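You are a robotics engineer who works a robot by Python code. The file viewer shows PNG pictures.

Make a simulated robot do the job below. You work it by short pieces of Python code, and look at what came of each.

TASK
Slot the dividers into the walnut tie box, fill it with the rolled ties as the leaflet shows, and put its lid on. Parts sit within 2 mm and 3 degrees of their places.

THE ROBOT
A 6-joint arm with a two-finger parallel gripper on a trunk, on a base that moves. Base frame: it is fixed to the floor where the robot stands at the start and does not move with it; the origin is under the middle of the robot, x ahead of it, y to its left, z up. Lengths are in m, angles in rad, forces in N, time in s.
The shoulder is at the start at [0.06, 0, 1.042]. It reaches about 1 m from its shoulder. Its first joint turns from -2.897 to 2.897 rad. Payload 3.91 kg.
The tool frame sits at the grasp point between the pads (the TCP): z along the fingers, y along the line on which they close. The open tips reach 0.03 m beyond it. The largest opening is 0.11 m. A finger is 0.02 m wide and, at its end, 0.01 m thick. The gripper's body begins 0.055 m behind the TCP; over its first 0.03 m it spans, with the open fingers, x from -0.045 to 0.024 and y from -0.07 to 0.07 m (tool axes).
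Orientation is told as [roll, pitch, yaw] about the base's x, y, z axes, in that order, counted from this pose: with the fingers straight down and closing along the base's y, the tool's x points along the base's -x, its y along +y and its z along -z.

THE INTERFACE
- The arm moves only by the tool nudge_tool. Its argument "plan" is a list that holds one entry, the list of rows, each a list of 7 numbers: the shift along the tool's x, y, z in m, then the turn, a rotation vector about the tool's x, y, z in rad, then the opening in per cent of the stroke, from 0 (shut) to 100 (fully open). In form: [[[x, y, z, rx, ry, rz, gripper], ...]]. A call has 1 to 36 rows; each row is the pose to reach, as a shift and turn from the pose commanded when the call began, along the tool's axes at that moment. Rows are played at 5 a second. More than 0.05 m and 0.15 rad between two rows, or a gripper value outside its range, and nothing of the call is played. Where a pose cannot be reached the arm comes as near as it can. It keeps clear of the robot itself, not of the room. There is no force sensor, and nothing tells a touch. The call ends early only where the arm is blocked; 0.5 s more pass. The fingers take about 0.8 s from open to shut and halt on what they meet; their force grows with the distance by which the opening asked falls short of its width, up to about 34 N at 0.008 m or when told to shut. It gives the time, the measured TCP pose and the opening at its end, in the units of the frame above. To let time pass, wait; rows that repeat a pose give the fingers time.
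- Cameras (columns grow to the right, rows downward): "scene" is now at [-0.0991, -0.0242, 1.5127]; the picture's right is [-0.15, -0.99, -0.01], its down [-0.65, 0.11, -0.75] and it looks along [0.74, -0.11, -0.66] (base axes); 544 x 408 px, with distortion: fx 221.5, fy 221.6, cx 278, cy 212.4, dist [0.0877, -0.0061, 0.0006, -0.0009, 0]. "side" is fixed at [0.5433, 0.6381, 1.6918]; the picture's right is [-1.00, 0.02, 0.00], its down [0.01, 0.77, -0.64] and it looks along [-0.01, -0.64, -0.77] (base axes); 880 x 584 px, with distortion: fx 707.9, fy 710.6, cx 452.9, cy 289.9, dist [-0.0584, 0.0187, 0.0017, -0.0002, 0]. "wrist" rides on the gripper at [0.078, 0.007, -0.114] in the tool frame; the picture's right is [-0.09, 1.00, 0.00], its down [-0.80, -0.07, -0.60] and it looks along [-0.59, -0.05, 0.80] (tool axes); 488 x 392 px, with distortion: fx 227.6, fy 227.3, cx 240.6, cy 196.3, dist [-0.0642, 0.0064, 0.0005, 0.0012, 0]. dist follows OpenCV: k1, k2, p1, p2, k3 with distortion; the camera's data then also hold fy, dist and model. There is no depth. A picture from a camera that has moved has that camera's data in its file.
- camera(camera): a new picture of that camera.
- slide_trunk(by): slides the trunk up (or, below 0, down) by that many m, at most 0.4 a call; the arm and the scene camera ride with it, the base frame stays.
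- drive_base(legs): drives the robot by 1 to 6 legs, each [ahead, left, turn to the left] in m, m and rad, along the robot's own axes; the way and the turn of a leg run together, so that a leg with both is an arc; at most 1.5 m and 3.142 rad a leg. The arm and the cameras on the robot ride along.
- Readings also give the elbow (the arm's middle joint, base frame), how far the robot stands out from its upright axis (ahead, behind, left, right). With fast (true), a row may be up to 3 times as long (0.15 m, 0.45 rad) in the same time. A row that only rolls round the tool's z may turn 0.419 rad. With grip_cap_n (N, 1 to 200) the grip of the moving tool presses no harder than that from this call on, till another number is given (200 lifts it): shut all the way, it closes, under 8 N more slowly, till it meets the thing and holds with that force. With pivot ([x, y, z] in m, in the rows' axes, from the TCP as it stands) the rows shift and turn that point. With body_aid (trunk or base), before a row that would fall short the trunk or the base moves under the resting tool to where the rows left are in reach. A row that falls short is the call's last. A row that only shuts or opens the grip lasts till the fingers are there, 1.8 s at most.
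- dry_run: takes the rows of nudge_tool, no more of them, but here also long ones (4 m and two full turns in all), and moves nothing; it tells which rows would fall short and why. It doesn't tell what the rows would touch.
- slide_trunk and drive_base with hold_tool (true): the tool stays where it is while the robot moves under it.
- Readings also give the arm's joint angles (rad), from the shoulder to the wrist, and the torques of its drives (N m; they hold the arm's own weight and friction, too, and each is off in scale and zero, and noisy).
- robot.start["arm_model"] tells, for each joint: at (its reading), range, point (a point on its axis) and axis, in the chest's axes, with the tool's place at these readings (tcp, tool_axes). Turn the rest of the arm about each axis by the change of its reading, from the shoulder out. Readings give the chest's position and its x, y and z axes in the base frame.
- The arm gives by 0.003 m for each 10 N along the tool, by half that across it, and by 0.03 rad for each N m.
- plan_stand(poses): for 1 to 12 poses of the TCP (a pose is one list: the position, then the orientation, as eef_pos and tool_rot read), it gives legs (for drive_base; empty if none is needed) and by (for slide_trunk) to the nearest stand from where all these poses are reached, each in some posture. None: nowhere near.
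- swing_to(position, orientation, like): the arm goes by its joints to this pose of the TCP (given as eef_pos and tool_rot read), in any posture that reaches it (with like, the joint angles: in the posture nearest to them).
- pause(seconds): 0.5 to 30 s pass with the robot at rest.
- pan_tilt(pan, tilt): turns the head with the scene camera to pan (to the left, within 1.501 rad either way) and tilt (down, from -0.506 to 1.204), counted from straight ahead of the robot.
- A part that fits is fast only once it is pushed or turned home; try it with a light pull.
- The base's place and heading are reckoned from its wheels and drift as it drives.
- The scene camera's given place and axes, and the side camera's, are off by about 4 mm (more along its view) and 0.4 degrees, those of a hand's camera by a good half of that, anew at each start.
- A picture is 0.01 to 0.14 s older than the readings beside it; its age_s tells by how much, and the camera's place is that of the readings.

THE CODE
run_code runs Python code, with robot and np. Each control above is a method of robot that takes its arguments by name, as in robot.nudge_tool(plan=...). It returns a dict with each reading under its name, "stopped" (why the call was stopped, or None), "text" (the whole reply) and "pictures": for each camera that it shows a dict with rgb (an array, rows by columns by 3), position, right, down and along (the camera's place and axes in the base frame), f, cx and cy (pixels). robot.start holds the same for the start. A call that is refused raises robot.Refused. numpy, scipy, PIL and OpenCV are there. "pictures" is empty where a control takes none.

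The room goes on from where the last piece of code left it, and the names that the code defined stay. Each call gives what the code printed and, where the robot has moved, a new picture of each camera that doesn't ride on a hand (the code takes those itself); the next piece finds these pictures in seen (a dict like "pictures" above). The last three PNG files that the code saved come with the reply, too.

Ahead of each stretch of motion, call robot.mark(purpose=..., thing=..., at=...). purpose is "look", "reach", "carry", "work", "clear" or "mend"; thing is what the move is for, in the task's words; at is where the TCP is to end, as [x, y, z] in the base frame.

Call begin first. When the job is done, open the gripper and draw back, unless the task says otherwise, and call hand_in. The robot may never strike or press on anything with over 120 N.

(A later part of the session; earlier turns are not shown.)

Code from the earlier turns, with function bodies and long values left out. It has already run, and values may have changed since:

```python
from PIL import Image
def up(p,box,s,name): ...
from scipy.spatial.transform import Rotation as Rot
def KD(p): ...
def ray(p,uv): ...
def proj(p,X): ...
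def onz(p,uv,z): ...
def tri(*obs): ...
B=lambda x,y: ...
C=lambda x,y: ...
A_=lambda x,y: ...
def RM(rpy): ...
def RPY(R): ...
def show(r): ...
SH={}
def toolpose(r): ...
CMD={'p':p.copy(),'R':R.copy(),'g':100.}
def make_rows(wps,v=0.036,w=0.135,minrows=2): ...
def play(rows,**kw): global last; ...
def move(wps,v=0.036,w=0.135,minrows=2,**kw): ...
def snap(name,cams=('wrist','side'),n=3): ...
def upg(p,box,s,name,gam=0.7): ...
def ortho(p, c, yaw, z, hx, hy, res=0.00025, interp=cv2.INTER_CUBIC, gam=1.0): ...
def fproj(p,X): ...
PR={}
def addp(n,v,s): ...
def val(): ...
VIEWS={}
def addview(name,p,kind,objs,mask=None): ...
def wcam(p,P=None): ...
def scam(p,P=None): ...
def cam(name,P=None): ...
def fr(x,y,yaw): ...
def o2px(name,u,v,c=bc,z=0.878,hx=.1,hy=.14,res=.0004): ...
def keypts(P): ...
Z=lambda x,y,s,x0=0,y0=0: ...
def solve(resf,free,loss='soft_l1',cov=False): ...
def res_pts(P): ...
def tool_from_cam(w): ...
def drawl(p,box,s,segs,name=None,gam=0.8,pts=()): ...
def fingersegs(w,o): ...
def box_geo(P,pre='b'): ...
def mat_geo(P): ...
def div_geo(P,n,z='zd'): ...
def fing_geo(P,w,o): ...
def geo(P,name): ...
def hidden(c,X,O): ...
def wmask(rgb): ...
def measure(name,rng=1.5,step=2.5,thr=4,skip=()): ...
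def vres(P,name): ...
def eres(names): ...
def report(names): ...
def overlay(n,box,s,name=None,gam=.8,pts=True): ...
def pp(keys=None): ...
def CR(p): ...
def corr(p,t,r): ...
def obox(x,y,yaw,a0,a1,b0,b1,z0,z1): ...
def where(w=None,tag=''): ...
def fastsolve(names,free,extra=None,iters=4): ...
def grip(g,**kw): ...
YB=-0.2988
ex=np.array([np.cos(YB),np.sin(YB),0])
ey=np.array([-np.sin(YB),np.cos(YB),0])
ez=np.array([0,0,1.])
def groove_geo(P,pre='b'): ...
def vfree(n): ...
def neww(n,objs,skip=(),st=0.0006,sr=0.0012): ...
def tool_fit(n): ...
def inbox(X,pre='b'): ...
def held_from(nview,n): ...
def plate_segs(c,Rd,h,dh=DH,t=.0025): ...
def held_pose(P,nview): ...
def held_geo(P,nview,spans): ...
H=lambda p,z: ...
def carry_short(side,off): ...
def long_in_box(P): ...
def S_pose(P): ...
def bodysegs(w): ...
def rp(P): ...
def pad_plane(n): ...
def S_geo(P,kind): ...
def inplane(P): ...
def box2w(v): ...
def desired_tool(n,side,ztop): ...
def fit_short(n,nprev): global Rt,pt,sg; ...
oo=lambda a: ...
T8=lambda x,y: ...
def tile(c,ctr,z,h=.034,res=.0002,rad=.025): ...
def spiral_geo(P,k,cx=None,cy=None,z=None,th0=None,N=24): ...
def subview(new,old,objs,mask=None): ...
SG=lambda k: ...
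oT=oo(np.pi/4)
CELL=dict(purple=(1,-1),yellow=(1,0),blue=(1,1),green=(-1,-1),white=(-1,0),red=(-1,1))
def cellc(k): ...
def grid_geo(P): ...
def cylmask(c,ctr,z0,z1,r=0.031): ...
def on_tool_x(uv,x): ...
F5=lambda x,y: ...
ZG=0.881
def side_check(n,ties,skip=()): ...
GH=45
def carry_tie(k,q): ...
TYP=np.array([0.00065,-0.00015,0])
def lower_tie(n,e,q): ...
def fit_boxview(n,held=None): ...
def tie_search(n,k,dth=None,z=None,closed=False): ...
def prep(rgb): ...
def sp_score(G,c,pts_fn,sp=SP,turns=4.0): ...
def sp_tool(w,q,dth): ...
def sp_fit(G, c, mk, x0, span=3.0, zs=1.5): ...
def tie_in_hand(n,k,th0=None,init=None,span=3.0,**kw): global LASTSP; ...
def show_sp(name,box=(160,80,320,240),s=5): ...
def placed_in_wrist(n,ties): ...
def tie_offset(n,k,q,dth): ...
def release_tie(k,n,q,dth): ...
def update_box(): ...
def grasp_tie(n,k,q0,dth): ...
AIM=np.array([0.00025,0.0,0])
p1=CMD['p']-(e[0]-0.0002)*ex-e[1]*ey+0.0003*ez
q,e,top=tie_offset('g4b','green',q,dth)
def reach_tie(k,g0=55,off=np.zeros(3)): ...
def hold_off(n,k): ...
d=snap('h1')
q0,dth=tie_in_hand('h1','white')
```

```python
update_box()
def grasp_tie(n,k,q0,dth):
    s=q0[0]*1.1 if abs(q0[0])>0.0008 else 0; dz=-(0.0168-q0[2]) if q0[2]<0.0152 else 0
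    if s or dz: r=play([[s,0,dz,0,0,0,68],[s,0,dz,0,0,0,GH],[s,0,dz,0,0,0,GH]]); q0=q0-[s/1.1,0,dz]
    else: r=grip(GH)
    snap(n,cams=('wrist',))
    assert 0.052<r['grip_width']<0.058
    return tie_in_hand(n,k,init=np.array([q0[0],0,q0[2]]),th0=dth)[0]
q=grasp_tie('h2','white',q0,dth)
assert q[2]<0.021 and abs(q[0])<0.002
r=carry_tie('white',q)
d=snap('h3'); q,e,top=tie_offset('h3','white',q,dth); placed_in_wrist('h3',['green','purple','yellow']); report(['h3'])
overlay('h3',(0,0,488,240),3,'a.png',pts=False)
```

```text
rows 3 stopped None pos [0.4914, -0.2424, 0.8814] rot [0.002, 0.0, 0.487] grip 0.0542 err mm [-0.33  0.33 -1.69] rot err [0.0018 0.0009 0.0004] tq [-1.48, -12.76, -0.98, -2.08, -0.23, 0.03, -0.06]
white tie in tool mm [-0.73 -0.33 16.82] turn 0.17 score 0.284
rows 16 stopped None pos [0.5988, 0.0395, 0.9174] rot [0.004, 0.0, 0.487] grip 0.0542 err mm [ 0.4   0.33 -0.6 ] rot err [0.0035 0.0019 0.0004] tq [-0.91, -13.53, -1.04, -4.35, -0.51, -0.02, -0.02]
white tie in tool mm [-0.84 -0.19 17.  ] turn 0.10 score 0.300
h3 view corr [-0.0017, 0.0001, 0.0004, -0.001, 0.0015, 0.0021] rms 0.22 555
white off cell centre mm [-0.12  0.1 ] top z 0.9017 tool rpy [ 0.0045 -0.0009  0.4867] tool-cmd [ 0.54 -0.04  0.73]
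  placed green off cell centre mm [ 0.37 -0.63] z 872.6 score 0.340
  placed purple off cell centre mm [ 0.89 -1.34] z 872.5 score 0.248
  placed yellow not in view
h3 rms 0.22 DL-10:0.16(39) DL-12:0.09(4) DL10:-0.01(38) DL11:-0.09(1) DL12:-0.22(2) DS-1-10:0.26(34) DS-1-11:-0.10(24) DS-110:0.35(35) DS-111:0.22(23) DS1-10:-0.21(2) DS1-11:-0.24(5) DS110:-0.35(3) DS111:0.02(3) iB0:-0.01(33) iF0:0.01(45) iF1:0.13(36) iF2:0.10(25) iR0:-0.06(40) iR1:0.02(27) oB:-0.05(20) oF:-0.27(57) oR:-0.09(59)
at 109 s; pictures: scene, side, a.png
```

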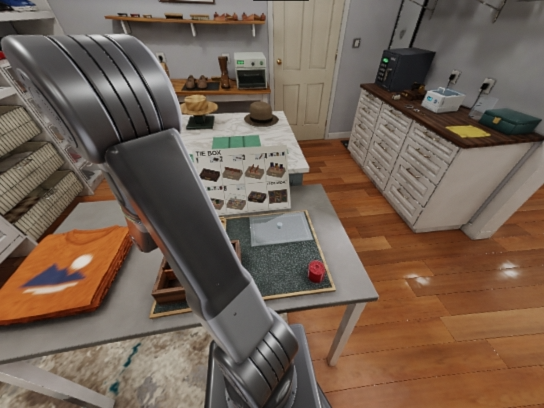

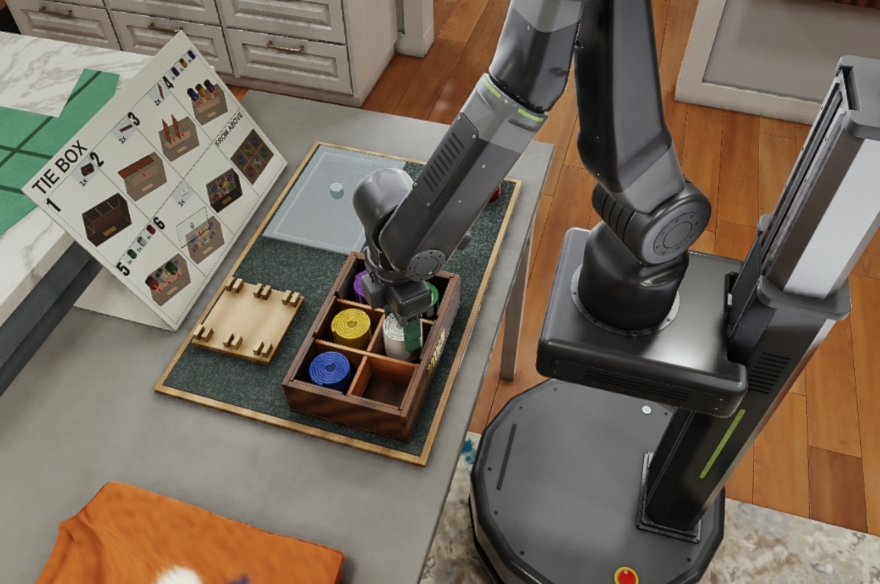

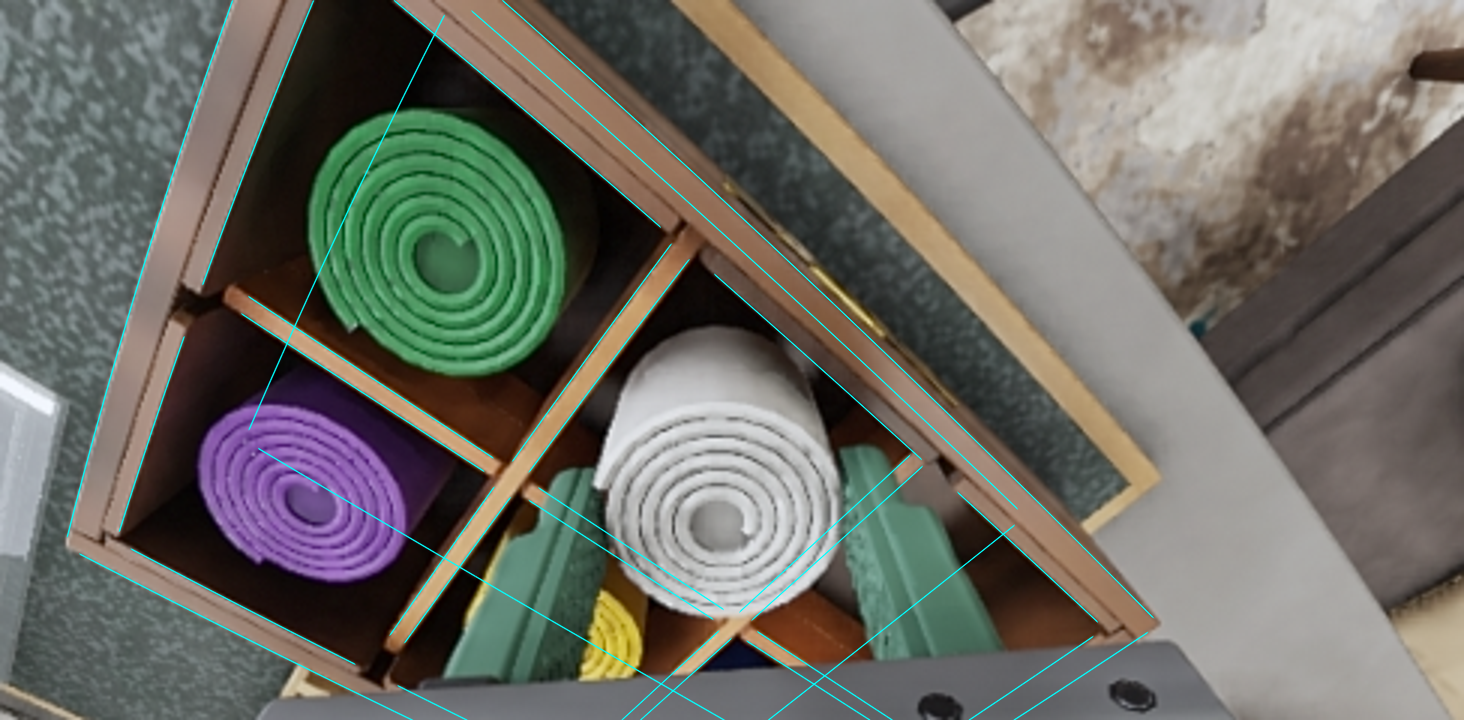

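```python
AIM=np.array([0.0003,0.0002,0])
def lower_tie(n,e,q):
    p,_=tool_fit(n); err=H(p-CMD['p'],0); p1=p-e[0]*ex-e[1]*ey-(0.5*TYP+0.5*err); zs=0.8730+q[2]-0.0002
    return move([(H(p1,0.905),oT,GH,0.009),(H(p1,zs),oT,GH,0.007)])
r=lower_tie('h3',e-AIM,q)
d=snap('h4'); q,e,top=tie_offset('h4','white',q,dth)
overlay('h4',(0,0,488,240),3,'b.png',pts=False)
assert np.linalg.norm((e-AIM)[:2])<0.0009 and top[2]<0.8742
release_tie('white','h5',q,dth)
r=reach_tie('red',off=hold_off('h5','white'))
d=snap('r1'); where(d['wrist'])
q0,dth=tie_in_hand('r1','red'); side_check('r1',['purple','yellow','blue','green','white'])
show_sp('a.png',(60,20,420,240),3.5)
```

```text
rows 5 stopped None pos [0.5988, 0.0402, 0.8896] rot [0.002, 0.0, 0.487] grip 0.0542 err mm [ 0.02  1.   -0.2 ] rot err [0.0018 0.0009 0.0004] tq [-0.01, -13.66, -1.07, -4.23, -0.56, -0.1, 0.02]
white tie in tool mm [-1.08 -0.23 17.4 ] turn 0.04 score 0.301
h4 view corr [0.0005, 0.0009, -0.0004, -0.0013, 0.002, -0.0007] rms 0.17 495
white off cell centre mm [0.32 0.91] top z 0.8730 tool rpy [ 0.0052 -0.0014  0.4875] tool-cmd [0.59 0.46 0.57]
rows 1 stopped None pos [0.5985, 0.04, 0.8892] rot [0.004, 0.0, 0.487] grip 0.0606 err mm [-0.28  0.8  -0.6 ] rot err [0.0035 0.0019 0.0004] tq [-0.87, -13.78, -0.97, -3.94, -0.4, 0.08, -0.06]
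white tie in tool mm [-1.41 -0.24 16.71] turn 0.06 score 0.284
h5 view corr [0.0009, 0.0017, -0.0001, 0.0024, -0.0011, -0.001] rms 0.20 482
white off cell centre mm [0.57 0.78] top z 0.8731 tool rpy [0.0028 0.0027 0.4855] tool-cmd [ 0.59  0.3  -0.02]
rows 19 stopped None pos [0.4654, -0.3292, 0.8794] rot [0.006, -0.002, 0.487] grip 0.0744 err mm [ 1.15  0.75 -1.1 ] rot err [0.0062 0.001  0.0004] tq [-1.15, -14.86, -1.1, -3.15, -0.54, -0.07, 0.0]
 tool by cam [ 0.4648 -0.3284  0.8799] [ 0.0045 -0.0016  0.485 ] minus cmd mm [ 0.57  1.5  -0.61] rot [ 0.0047  0.0007 -0.0016]
red tie in tool mm [ 0.03 -1.89 14.3 ] turn 0.04 score 0.319
r1 box shift mm [-0.17  0.19] turn 0.0012
sc rms 0.21 DL-10:0.39(14) DL-11:0.34(15) DL-12:0.29(15) DL10:0.08(14) DL11:0.03(15) DL12:-0.01(15) DS-1-10:-0.28(18) DS-1-11:-0.21(17) DS-110:-0.01(18) DS-111:0.09(17) DS1-10:-0.03(18) DS1-11:-0.14(18) DS110:0.17(18) DS111:0.16(18)
  purple off cell centre mm [-0.06 -1.65] rms 0.20 47
  yellow off cell centre mm [-0.33 -1.14] rms 0.14 48
  blue off cell centre mm [ 0.01 -0.44] rms 0.13 48
  green off cell centre mm [-0.05 -1.01] rms 0.13 48
  white off cell centre mm [ 0.14 -0.39] rms 0.17 48
at 116 s; pictures: scene, side, b.png, a.png
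```

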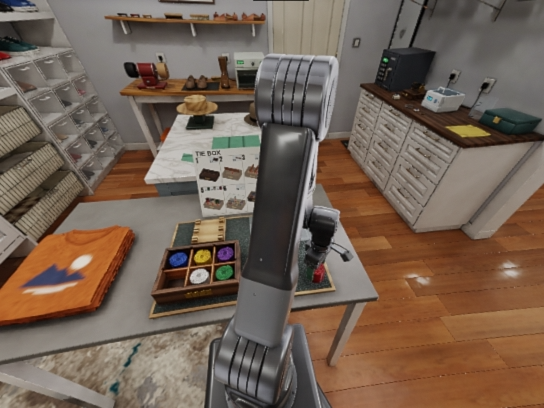

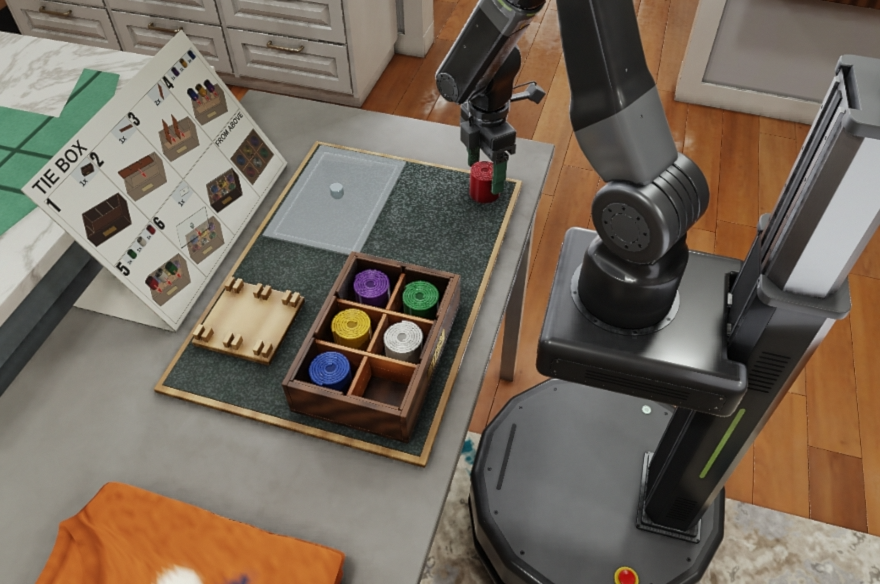

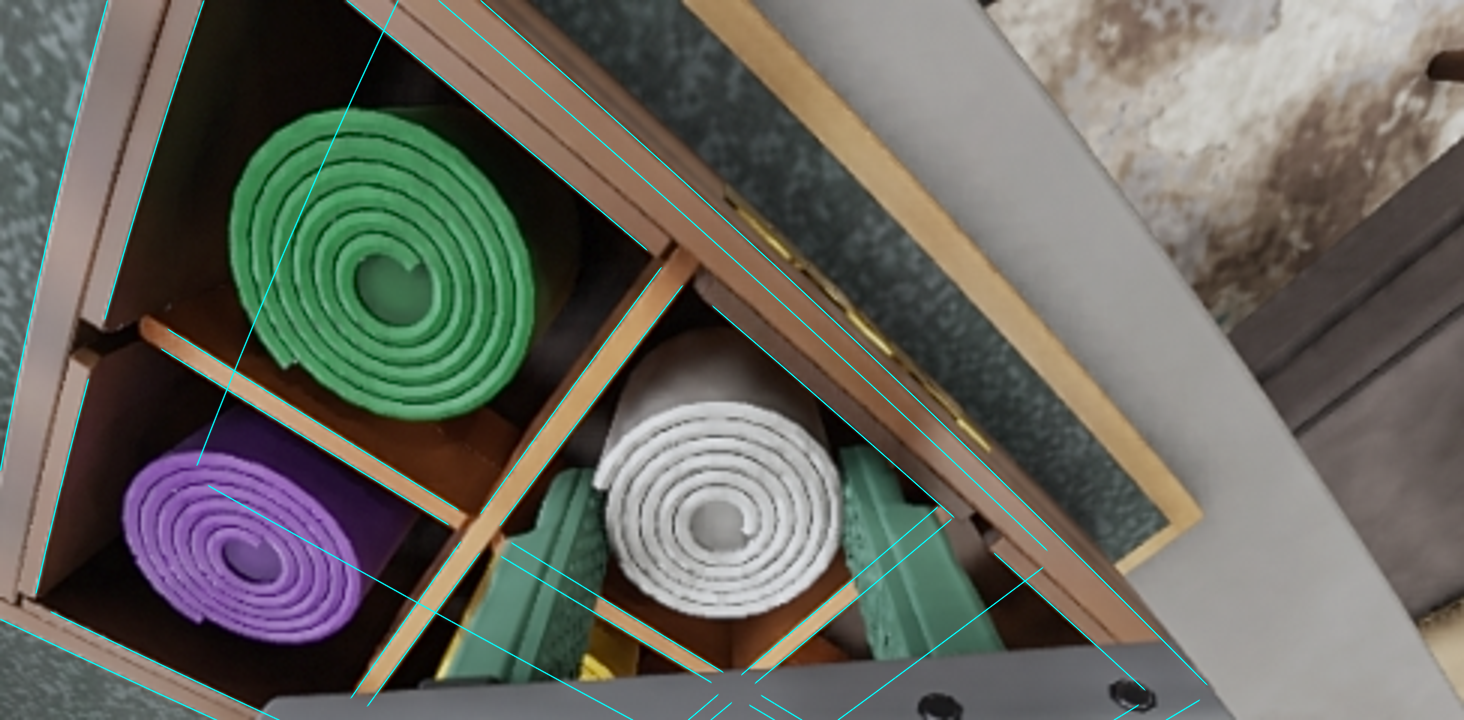

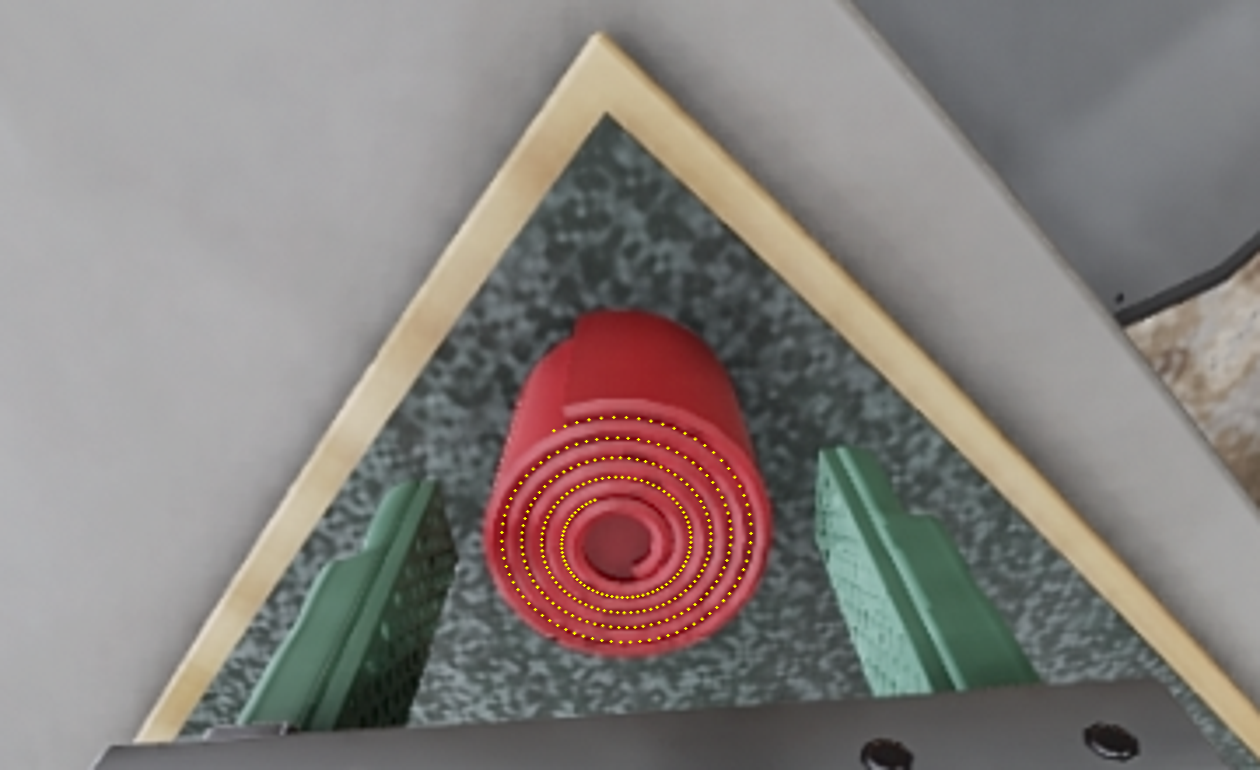

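```python
update_box()
q=grasp_tie('r2','red',q0,dth)
assert q[2]<0.021 and abs(q[0])<0.002
r=carry_tie('red',q)
d=snap('r3'); q,e,top=tie_offset('r3','red',q,dth); placed_in_wrist('r3',['white','green','purple','yellow']); report(['r3'])
overlay('r3',(0,0,488,240),3,'a.png',pts=False)
```

```text
rows 3 stopped None pos [0.4652, -0.3288, 0.8822] rot [0.002, -0.008, 0.487] grip 0.0546 err mm [ 0.95  1.15 -0.8 ] rot err [ 0.0055 -0.0061  0.0004] tq [-0.41, -14.17, -0.9, -3.54, -0.48, -0.07, -0.03]
red tie in tool mm [ 0.03 -0.36 16.61] turn 0.07 score 0.309
rows 21 stopped None pos [0.622, 0.1173, 0.9181] rot [0.0, -0.006, 0.487] grip 0.0546 err mm [-0.36  2.07  0.1 ] rot err [ 0.0028 -0.0053  0.0004] tq [-0.71, -15.28, -1.06, -5.03, -0.62, 0.1, -0.04]
red tie in tool mm [ 0.03 -0.23 16.69] turn 0.03 score 0.324
r3 view corr [-0.0005, 0.0008, 0.0012, -0.0006, -0.0002, -0.0011] rms 0.21 585
red off cell centre mm [0.71 1.03] top z 0.9014 tool rpy [-0.0022 -0.0069  0.487 ] tool-cmd [1.33 0.8  0.05]
  placed white off cell centre mm [ 0.74 -0.16] z 872.4 score 0.273
  placed green not in view
  placed purple not in view
  placed yellow off cell centre mm [ 0.74 -0.71] z 872.6 score 0.181
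r3 rms 0.21 DL-10:0.23(29) DL-11:0.25(39) DL-12:0.22(1) DL10:0.10(28) DL11:0.08(38) DL12:-0.04(1) DS-1-10:-0.10(36) DS-1-11:0.10(28) DS-110:-0.21(38) DS-111:0.10(27) DS1-10:0.01(35) DS1-11:-0.15(24) DS110:0.11(35) DS111:0.17(23) iB0:-0.16(10) iB1:-0.10(33) iF1:-0.03(43) iF2:0.03(37) iL0:-0.06(3) oB:-0.06(25) oF:-0.52(36) oL:0.06(16)
at 123 s; pictures: scene, side, a.png
```

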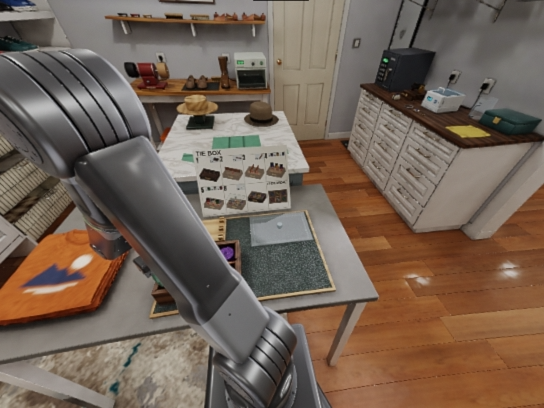

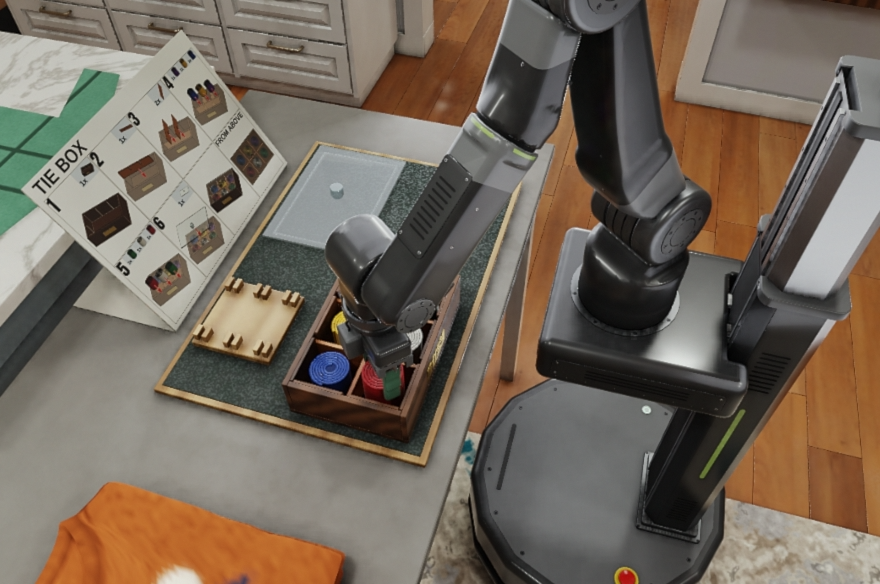

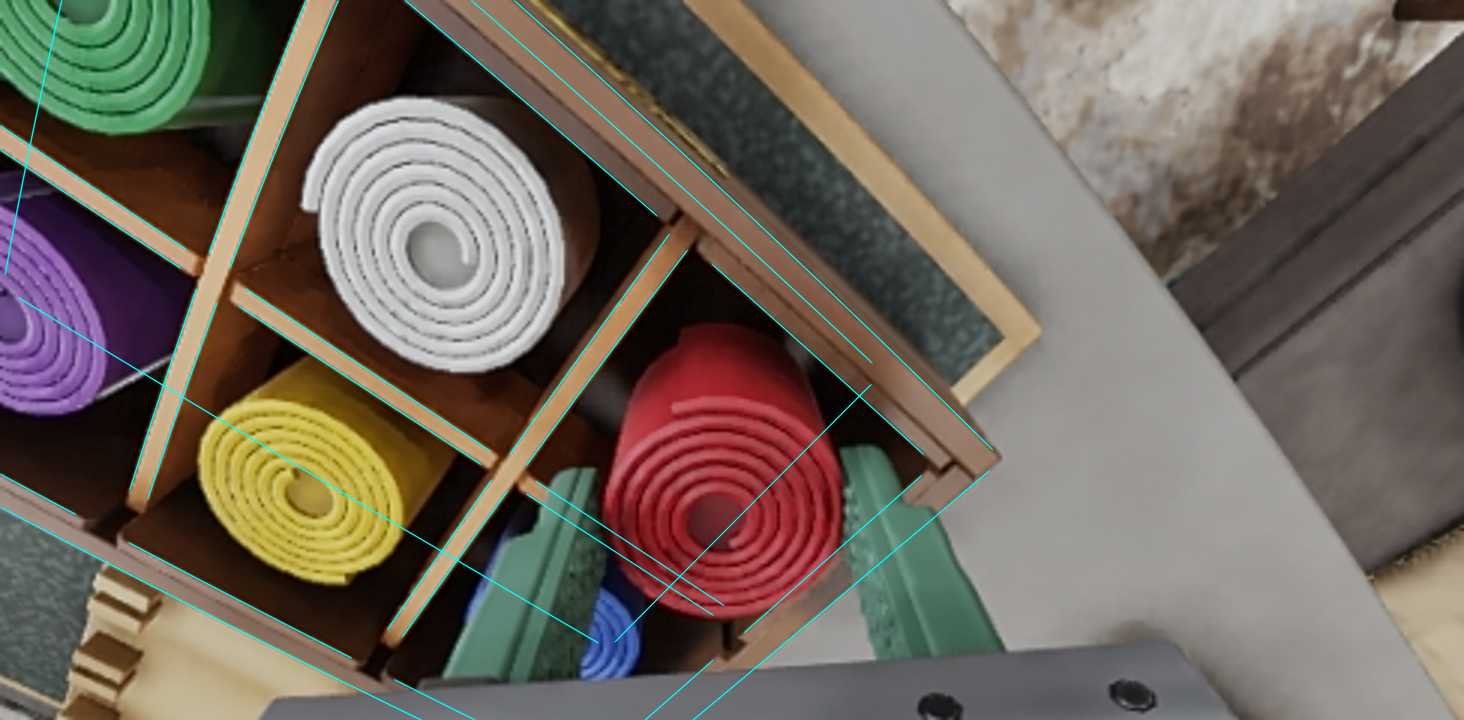

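```python
r=lower_tie('r3',e-AIM,q)
d=snap('r4'); q,e,top=tie_offset('r4','red',q,dth)
kn=tri((cam('s0'),B(590,201)),(cam('w1'),Z(35,533,3)),(cam('w0'),Z(113,619,2.5))); print('knob top',kn)
lc=[kn[0][0],kn[0][1]]
ims=[ortho(c,lc,YB,0.824,0.105,0.145,0.0004,gam=.9) for c in (scam(SH['r1']['side']),cam('w1'),wcam(SH['y1']['wrist']),cam('m1'))]
Image.fromarray(np.vstack([np.hstack(ims[:2]),np.hstack(ims[2:])])).save('a.png')
upg(SH['m1']['wrist'],(0,30,140,240),6,'b.png',1.3); upg(SH['r1']['side'],(255,135,415,265),8,'c.png',1.3)
```

```text
rows 5 stopped None pos [0.6222, 0.116, 0.8895] rot [0.0, -0.006, 0.486] grip 0.0546 err mm [0.14 0.97 0.01] rot err [ 0.0028 -0.0053 -0.0006] tq [-1.18, -14.41, -0.96, -3.39, -0.46, -0.17, 0.11]
red tie in tool mm [-0.09 -0.26 16.88] turn 0.03 score 0.323
r4 view corr [-0.001, 0.0008, 0.0, -0.0012, 0.0, -0.0013] rms 0.20 566
red off cell centre mm [0.02 0.14] top z 0.8735 tool rpy [-0.0021 -0.0057  0.4875] tool-cmd [0.63 0.34 0.93]
knob top (array([ 0.7297, -0.3106,  0.8453]), [array([-0.1,  0.3]), array([-0.4,  0.3]), array([-0.1, -0.1])])
at 124 s; pictures: scene, side, a.png, b.png, c.png
```

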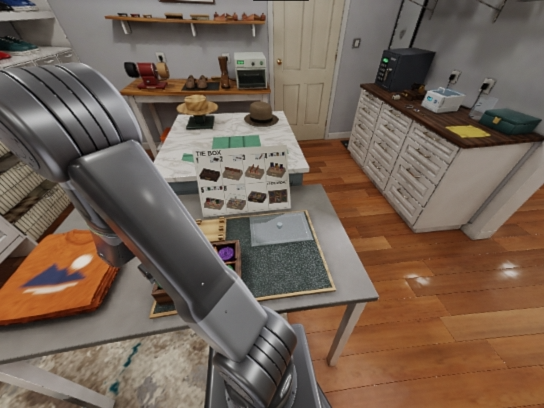

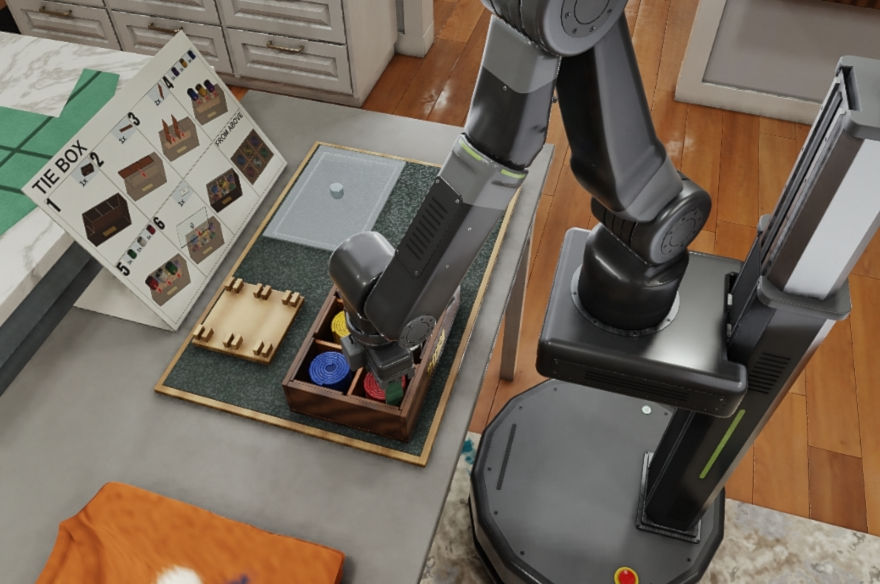

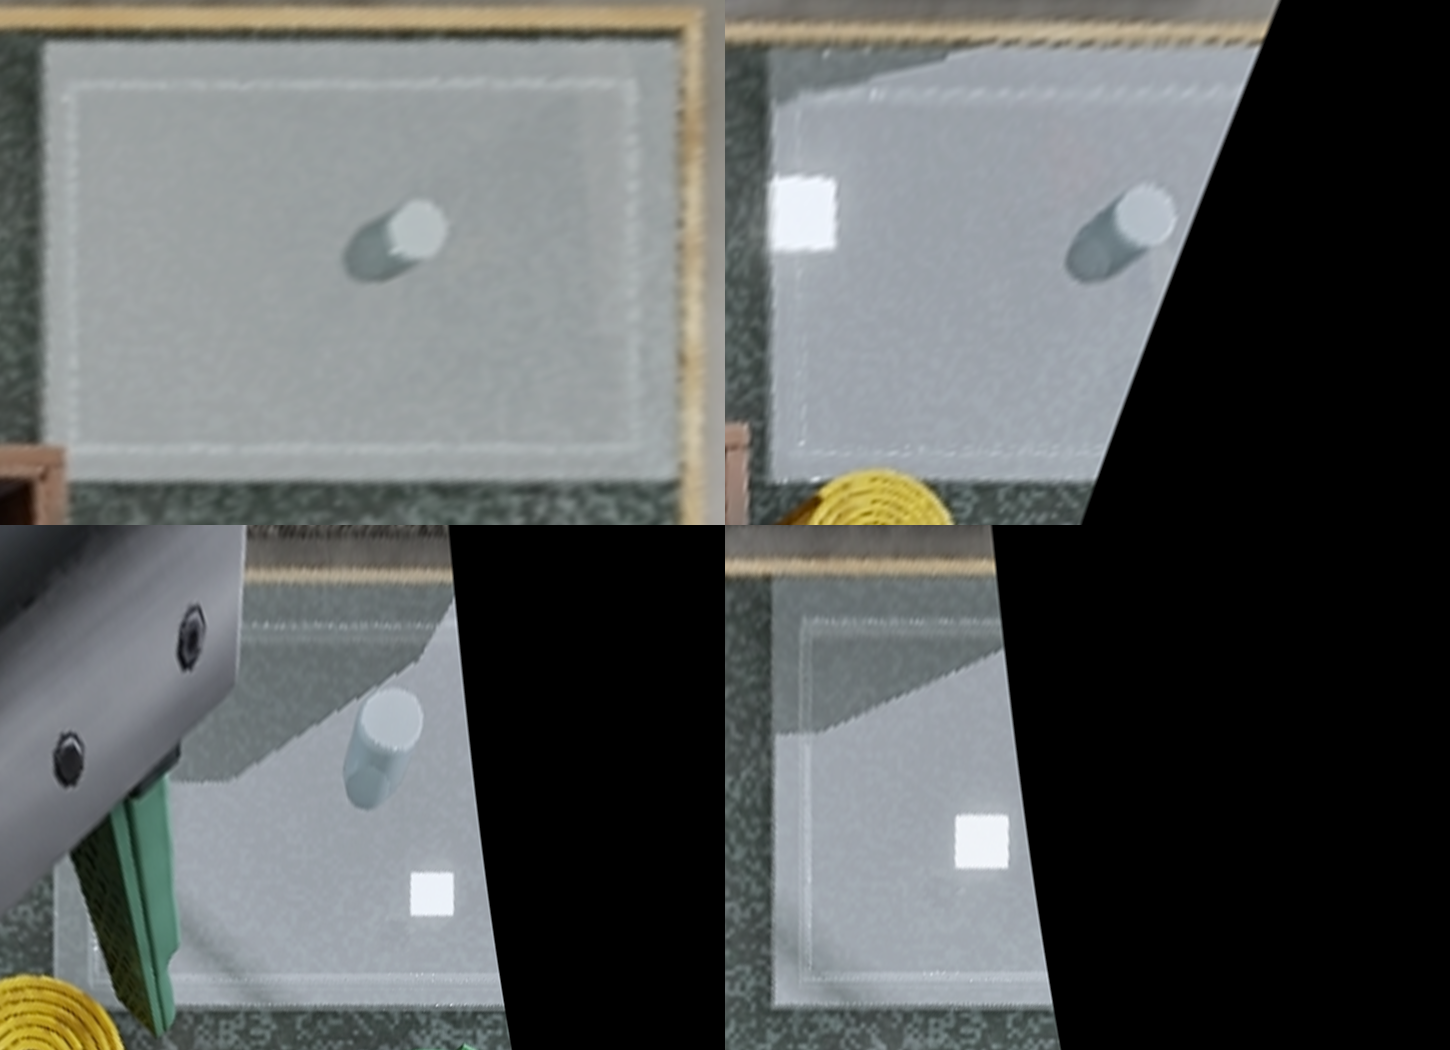

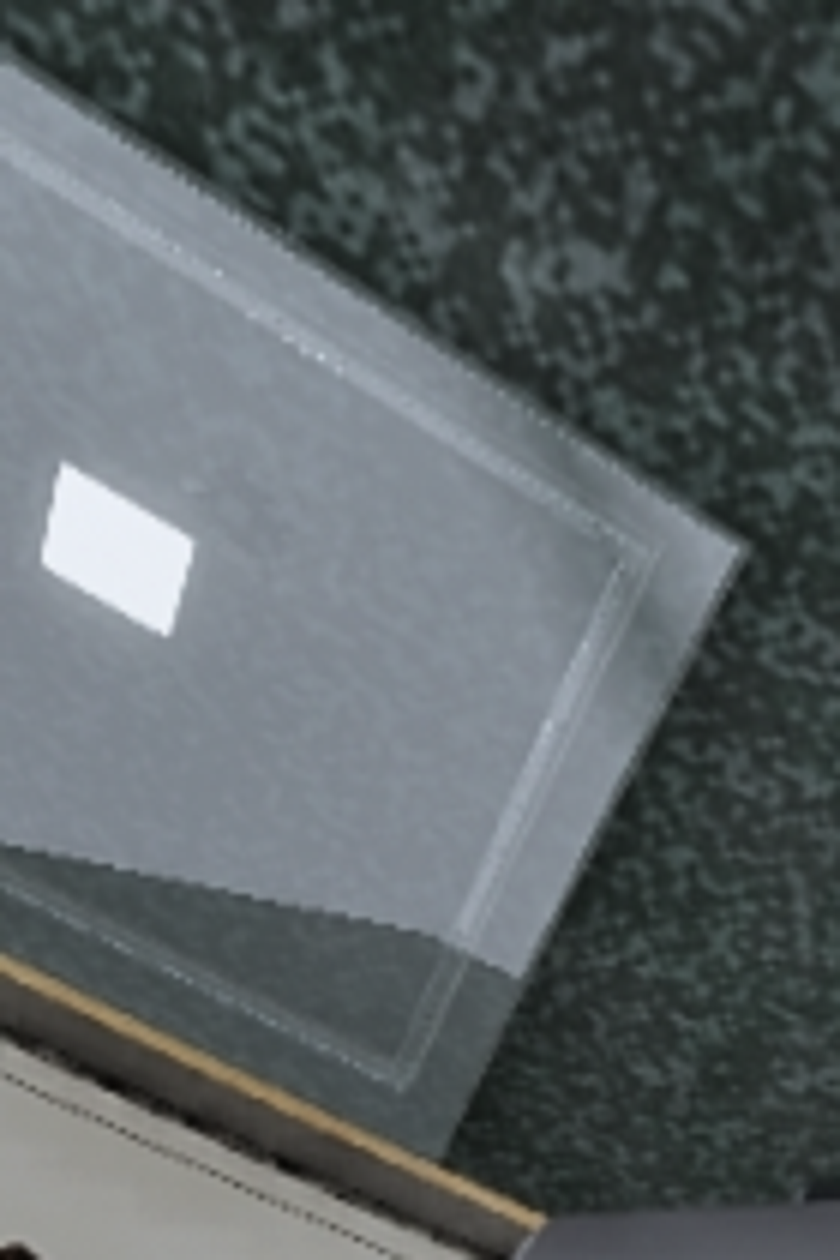

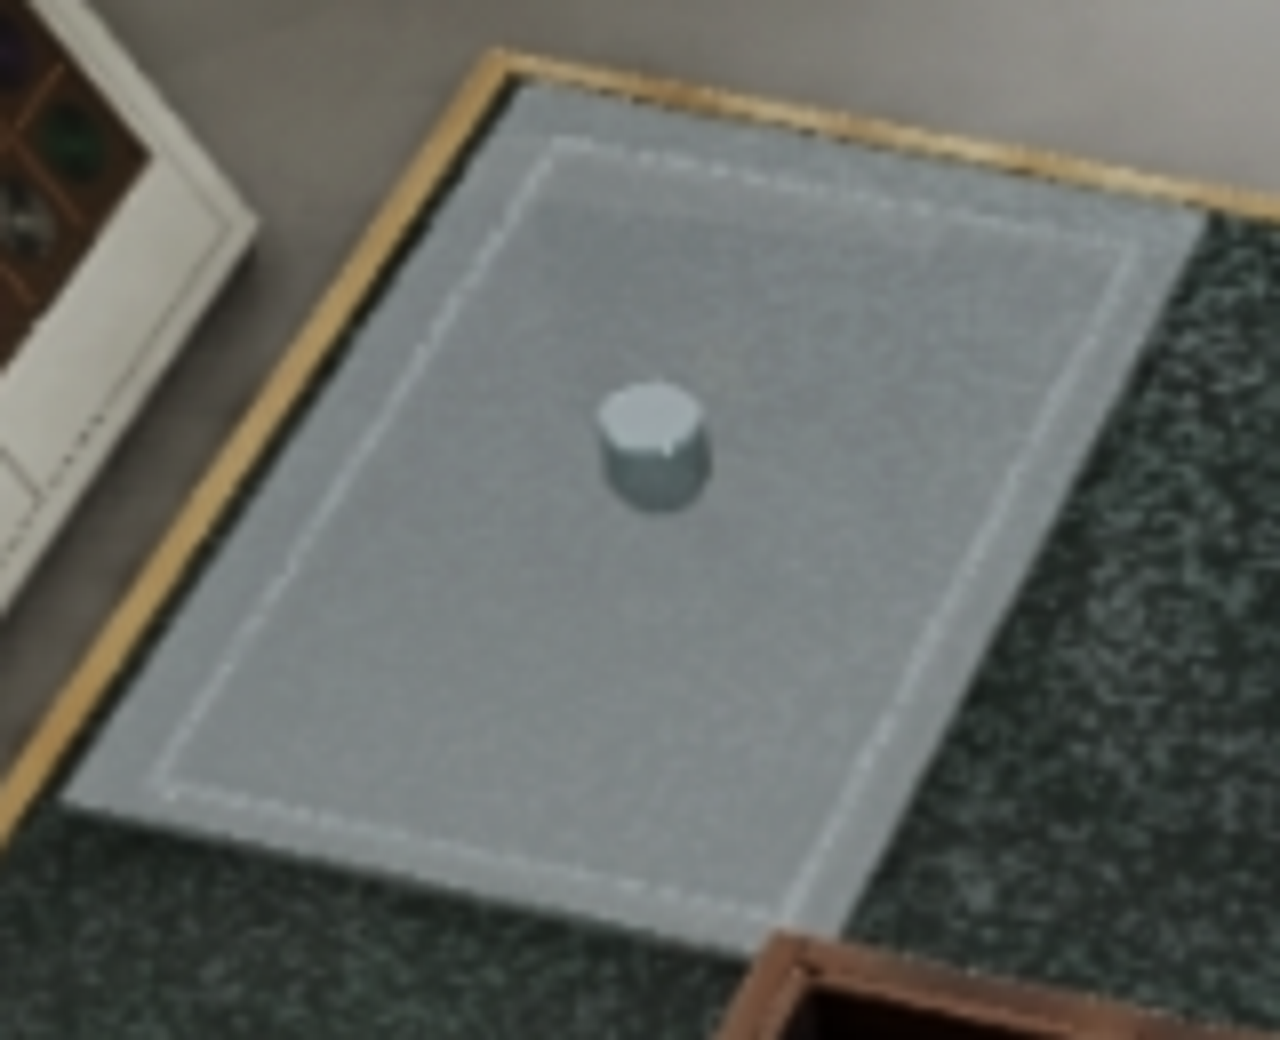

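```python
for n_,v,s in (('lx',lc[0],.003),('ly',lc[1],.003),('lyaw',YB,.01),('lz',0.822,.004),('lhw',0.0875,.002),('lhl',0.127,.002),('kz',0.8453,.003),('kr',0.0115,.002)): addp(n_,v,s)
def lid_pose(P):
    R=Rot.from_euler('xyz',[P.get('la',0),P.get('lb',0),P['lyaw']]).as_matrix(); return np.array([P['lx'],P['ly'],P['lz']]),R
def lid_geo(P):
    c,R=lid_pose(P); f=lambda a,b:c+R@np.array([a,b,0]); hw,hl=P['lhw'],P['lhl']; E={}
    for s,n,m in ((1,'B','L'),(-1,'F','R')):
        for j in range(2):
            a,b=((-1,0),(0,1))[j]
            E[f'l{n}{j}']=(f(s*hw,a*(hl-.004)),f(s*hw,b*(hl-.004))); E[f'l{m}{j}']=(f(a*(hw-.004),s*hl),f(b*(hw-.004),s*hl))
    return E,[]
def knob_geo(P):
    a=np.linspace(0,2*np.pi,13); X=np.c_[P['lx']+P['kr']*1.02*np.cos(a),P['ly']+P['kr']*1.02*np.sin(a),np.full(13,P['kz'])]
    return {f'K{i:02d}':(X[i],X[i+1]) for i in range(12)},[]
occ=lambda P:({},box_geo(P)[1])
addview('ls',SH['r1']['side'],'s',[lid_geo,knob_geo,occ]); lv=['ls']
for n in ('w1','m1','m2','g3','g4','y4','h3'):
    subview('l'+n,n,[lid_geo,occ]+([knob_geo] if n=='w1' else []),wmask(VIEWS[n]['p']['rgb'])); lv.append('l'+n)
VIEWS['lw1']['skip']=('lF1','lB'); 
for n in lv[2:]: VIEWS[n]['skip']=('lB',)
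VIEWS['ls']['skip']=()
lf=['lx','ly','lyaw','lz','lhw','lhl','kz','kr']
for rng in (2.5,1.5,1.2):
    ok=[]
    for n in lv:
        try: measure(n,rng,thr=2); ok.append(n)
        except Exception: pass
    sg=fastsolve(ok,lf,iters=3)
pp(lf); report(ok); print(inbox([PR['lx'][0],PR['ly'][0],0]),PR['byaw'][0])
P=val(); c,R=lid_pose(P)
def rect(c,R,hw,hl,dz,col):
    cs=[c+R@np.array([a*hw,b*hl,dz]) for a,b in ((1,1),(1,-1),(-1,-1),(-1,1))]; return [(cs[i],cs[(i+1)%4],col) for i in range(4)]
a=drawl(cam('m1'),(0,30,140,240),5.5,rect(c,R,P['lhw'],P['lhl'],0,(0,255,255))+rect(c,R,.075,.1145,-.004,(255,0,0))+rect(c,R,.075,.1145,0.811-P['lz'],(255,255,0)),gam=1.2)
b=drawl(cam('m1'),(0,30,140,240),5.5,[],gam=1.2)
Image.fromarray(np.hstack([a,b])).save('a.png'); overlay('ls',(255,135,415,265),8,'b.png')
```

```text
lx=0.7304(0.1) ly=-0.3127(0.3) lyaw=-0.2977(1.0) lz=0.8236(0.2) lhw=0.0880(0.1) lhl=0.1280(0.2) kz=0.8442(0.3) kr=0.0113(0.1)
ls rms 0.34 K00:0.21(2) K01:-0.01(2) K02:0.03(2) K03:-0.30(2) K04:-0.01(2) K05:0.36(2) K06:0.28(2) K07:0.25(2) K08:-0.09(2) K09:-0.21(2) K10:-0.40(2) K11:-0.53(2) lB0:0.07(19) lB1:0.13(22) lF0:0.32(19) lF1:0.34(21) lL0:0.45(16) lL1:0.42(18) lR0:-0.08(14) lR1:-0.22(11)
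lw1 rms 0.36 K00:0.07(2) K01:-0.06(2) K02:-0.22(2) K03:-0.04(2) K04:0.01(2) K05:-0.07(2) K06:0.05(2) K08:0.34(1) K09:0.09(2) K10:0.04(2) K11:-0.25(2) lL0:-0.11(18) lL1:0.56(15)
lm1 rms 0.34 lF1:-0.08(54) lL0:0.05(20) lL1:-0.06(16)
lm2 rms 0.26 lF1:-0.12(47) lL0:0.43(12) lL1:0.13(17)
lg3 rms 0.41 lF1:0.04(40) lL0:-0.40(14) lL1:-0.30(2)
lg4 rms 0.45 lF1:-0.50(35) lL0:-0.19(14) lL1:-0.50(13)
ly4 rms 0.27 lF1:0.24(14) lL0:-0.02(29) lL1:0.28(13)
lh3 rms 0.18 lF1:-0.02(6) lL0:-0.18(21) lL1:-0.04(4)
[ 0.1897 -0.2978  0.    ] -0.30078117022673545
at 124 s; pictures: a.png, b.png
```

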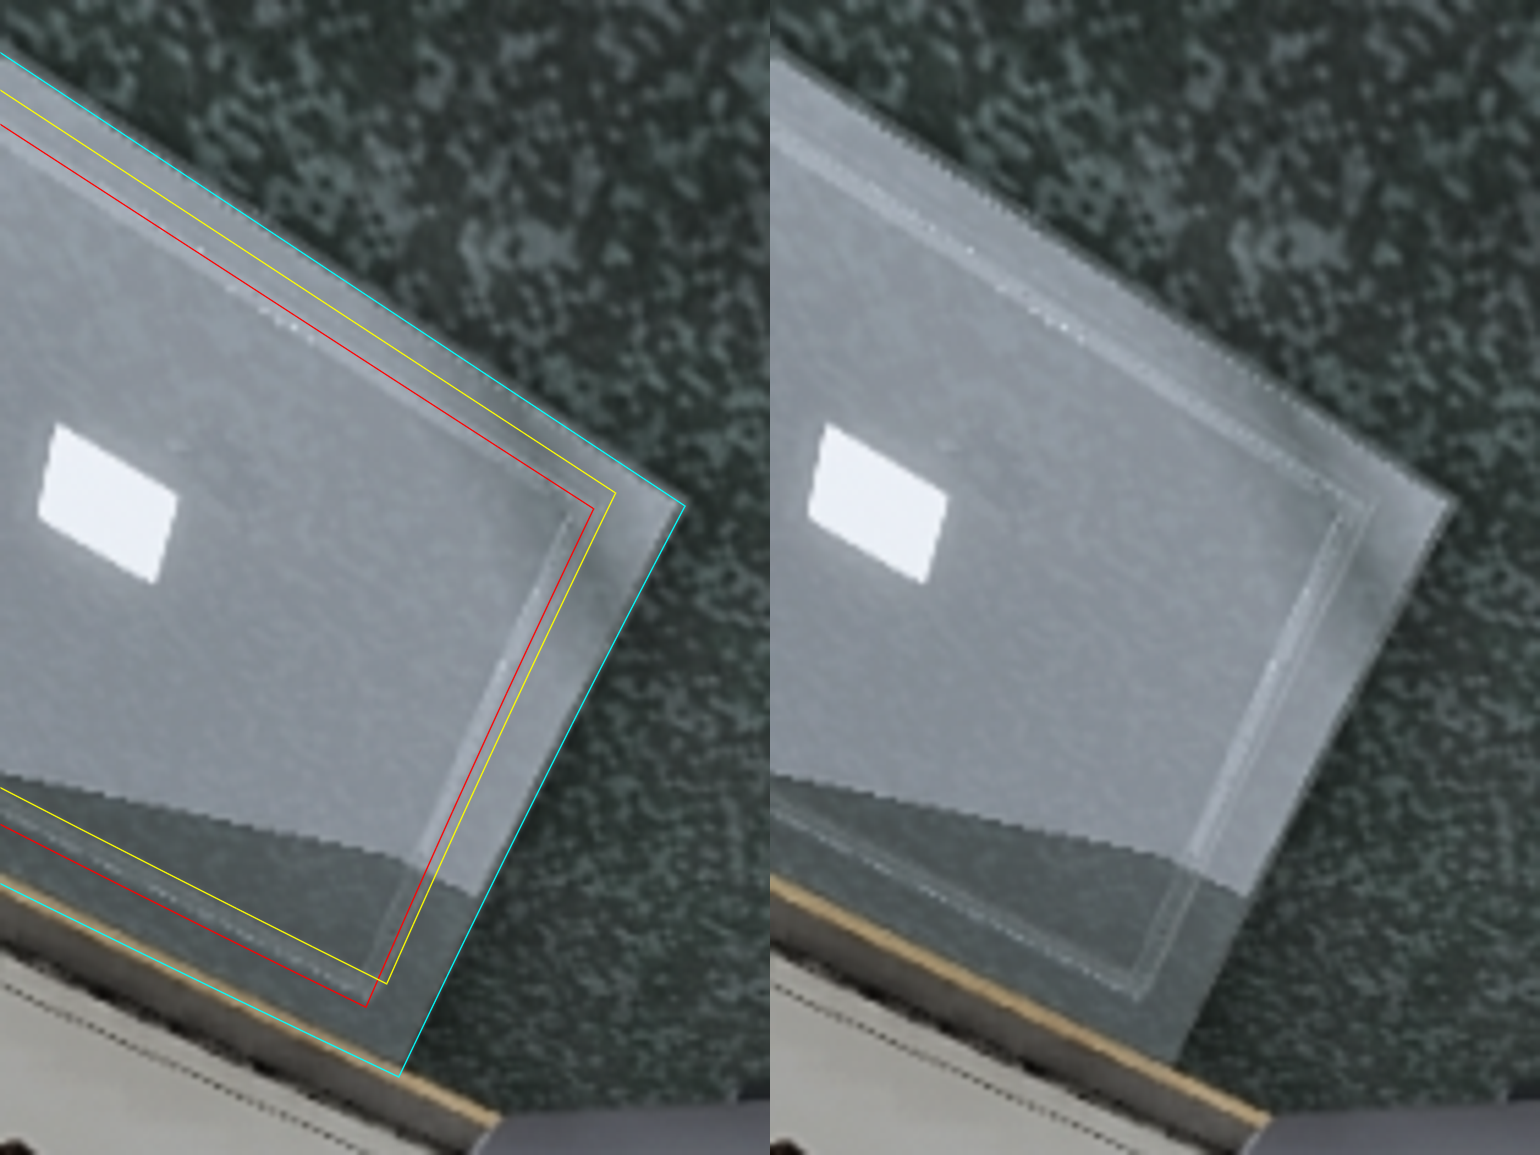

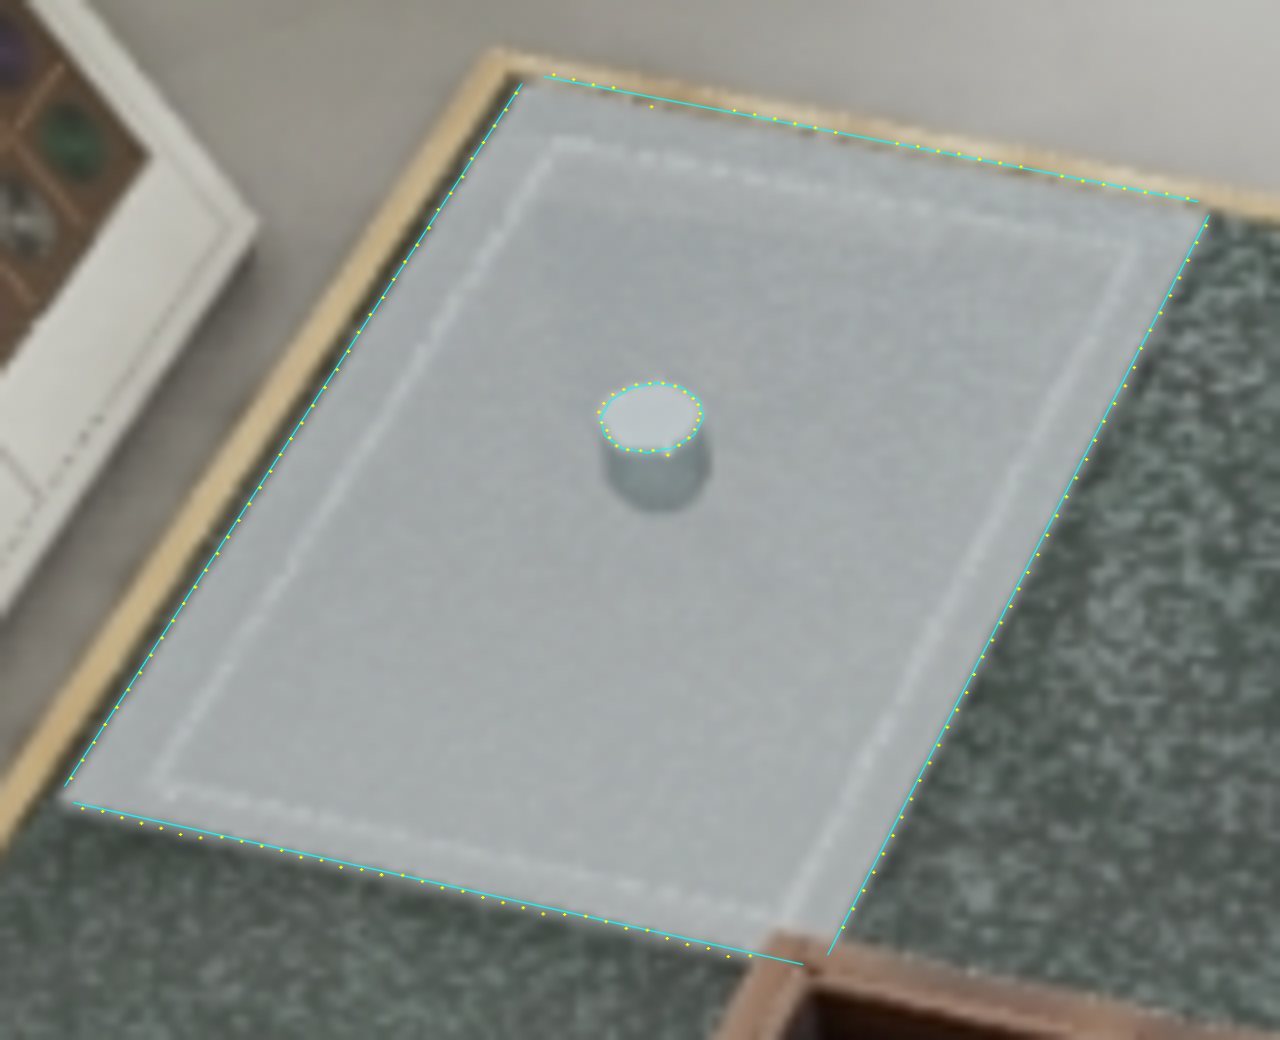

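```python
release_tie('red','r5',q,dth)
p0=CMD['p']+hold_off('r5','red'); gK=np.array([0.7303,-0.3120,0.8565])-TYP
robot.mark(purpose='reach',thing='lid',at=gK.round(4).tolist())
u=gK-p0; u[2]=0; e_=u/np.linalg.norm(u)
rows=make_rows([(H(p0,0.917),oT,55,0.012),(H(p0+0.015*e_,0.945),oT,55),(H(p0+0.34*u,0.975),oT,38)],v=0.036); rows[:,6]=np.where(rows[:,6]<52,38,55)
r=play(rows)
d=snap('f1'); p,R=fit_boxview('f1'); placed_in_wrist('f1',list(CELL)); report(['f1']); side_check('f1',['blue','red','white','yellow'],skip=('oR','iR'))
overlay('f1',(0,0,488,240),3,'a.png',pts=False)
```

```text
rows 1 stopped None pos [0.6229, 0.1157, 0.8878] rot [0.0, -0.004, 0.486] grip 0.0608 err mm [ 0.84  0.67 -1.69] rot err [ 0.0019 -0.0035 -0.0006] tq [-0.77, -16.62, -0.95, -4.12, -0.46, 0.12, -0.06]
red tie in tool mm [ 0.82 -0.18 15.48] turn -0.04 score 0.327
r5 view corr [0.0003, 0.0001, -0.0004, 0.0025, -0.0019, -0.0021] rms 0.24 519
red off cell centre mm [-0.43 -0.59] top z 0.8726 tool rpy [-0.0018 -0.0002  0.4867] tool-cmd [ 1.05  0.23 -1.36]
rows 9 stopped None pos [0.6601, -0.0284, 0.9743] rot [0.0, -0.001, 0.486] grip 0.0418 err mm [ 1.18  1.65 -0.7 ] rot err [ 0.0005 -0.0009 -0.0006] tq [-1.04, -14.51, -1.3, -6.02, -0.73, 0.01, -0.02]
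f1 view corr [0.0002, -0.0006, 0.0003, 0.0, -0.0023, 0.0003] rms 0.25 700
  placed purple off cell centre mm [-0.28 -0.97] z 872.7 score 0.268
  placed yellow off cell centre mm [-0.34  0.23] z 872.6 score 0.115
  placed blue not in view
  placed green off cell centre mm [-0.37  0.12] z 872.3 score 0.314
  placed white off cell centre mm [-0.16  0.96] z 872.5 score 0.195
  placed red off cell centre mm [-1.25 -0.21] z 872.6 score 0.151
f1 rms 0.25 DL-10:-0.21(31) DL-11:-0.23(23) DL-12:-0.17(18) DL10:-0.34(31) DL11:-0.35(23) DL12:-0.38(18) DS-1-10:-0.12(35) DS-1-11:-0.20(26) DS-110:0.03(35) DS-111:0.01(26) DS1-10:-0.30(30) DS1-11:-0.27(9) DS110:-0.12(30) DS111:-0.01(9) iB0:0.13(25) iB1:0.05(21) iF0:0.41(11) iF1:0.33(28) iF2:0.10(21) iL0:0.03(26) iL1:0.23(6) iR0:0.58(16) iR1:0.34(30) oB:0.11(41) oF:0.38(50) oL:0.00(36) oR:-0.00(45)
f1 box shift mm [-0.21  0.44] turn -0.0000
sc rms 0.28 DL-10:-0.02(14) DL-11:-0.07(15) DL-12:-0.04(15) DL10:-0.30(14) DL11:-0.35(15) DL12:-0.37(15) DS-1-10:-0.36(18) DS-1-11:-0.36(17) DS-110:-0.05(18) DS-111:-0.05(17) DS1-10:-0.37(18) DS1-11:-0.42(18) DS110:-0.12(18) DS111:-0.10(18)
  blue off cell centre mm [ 0.04 -0.32] rms 0.14 48
  red off cell centre mm [-0.86 -1.63] rms 0.17 48
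  white off cell centre mm [ 0.11 -0.2 ] rms 0.17 48
  yellow off cell centre mm [-0.34 -0.93] rms 0.15 48
at 128 s; pictures: scene, side, a.png
```

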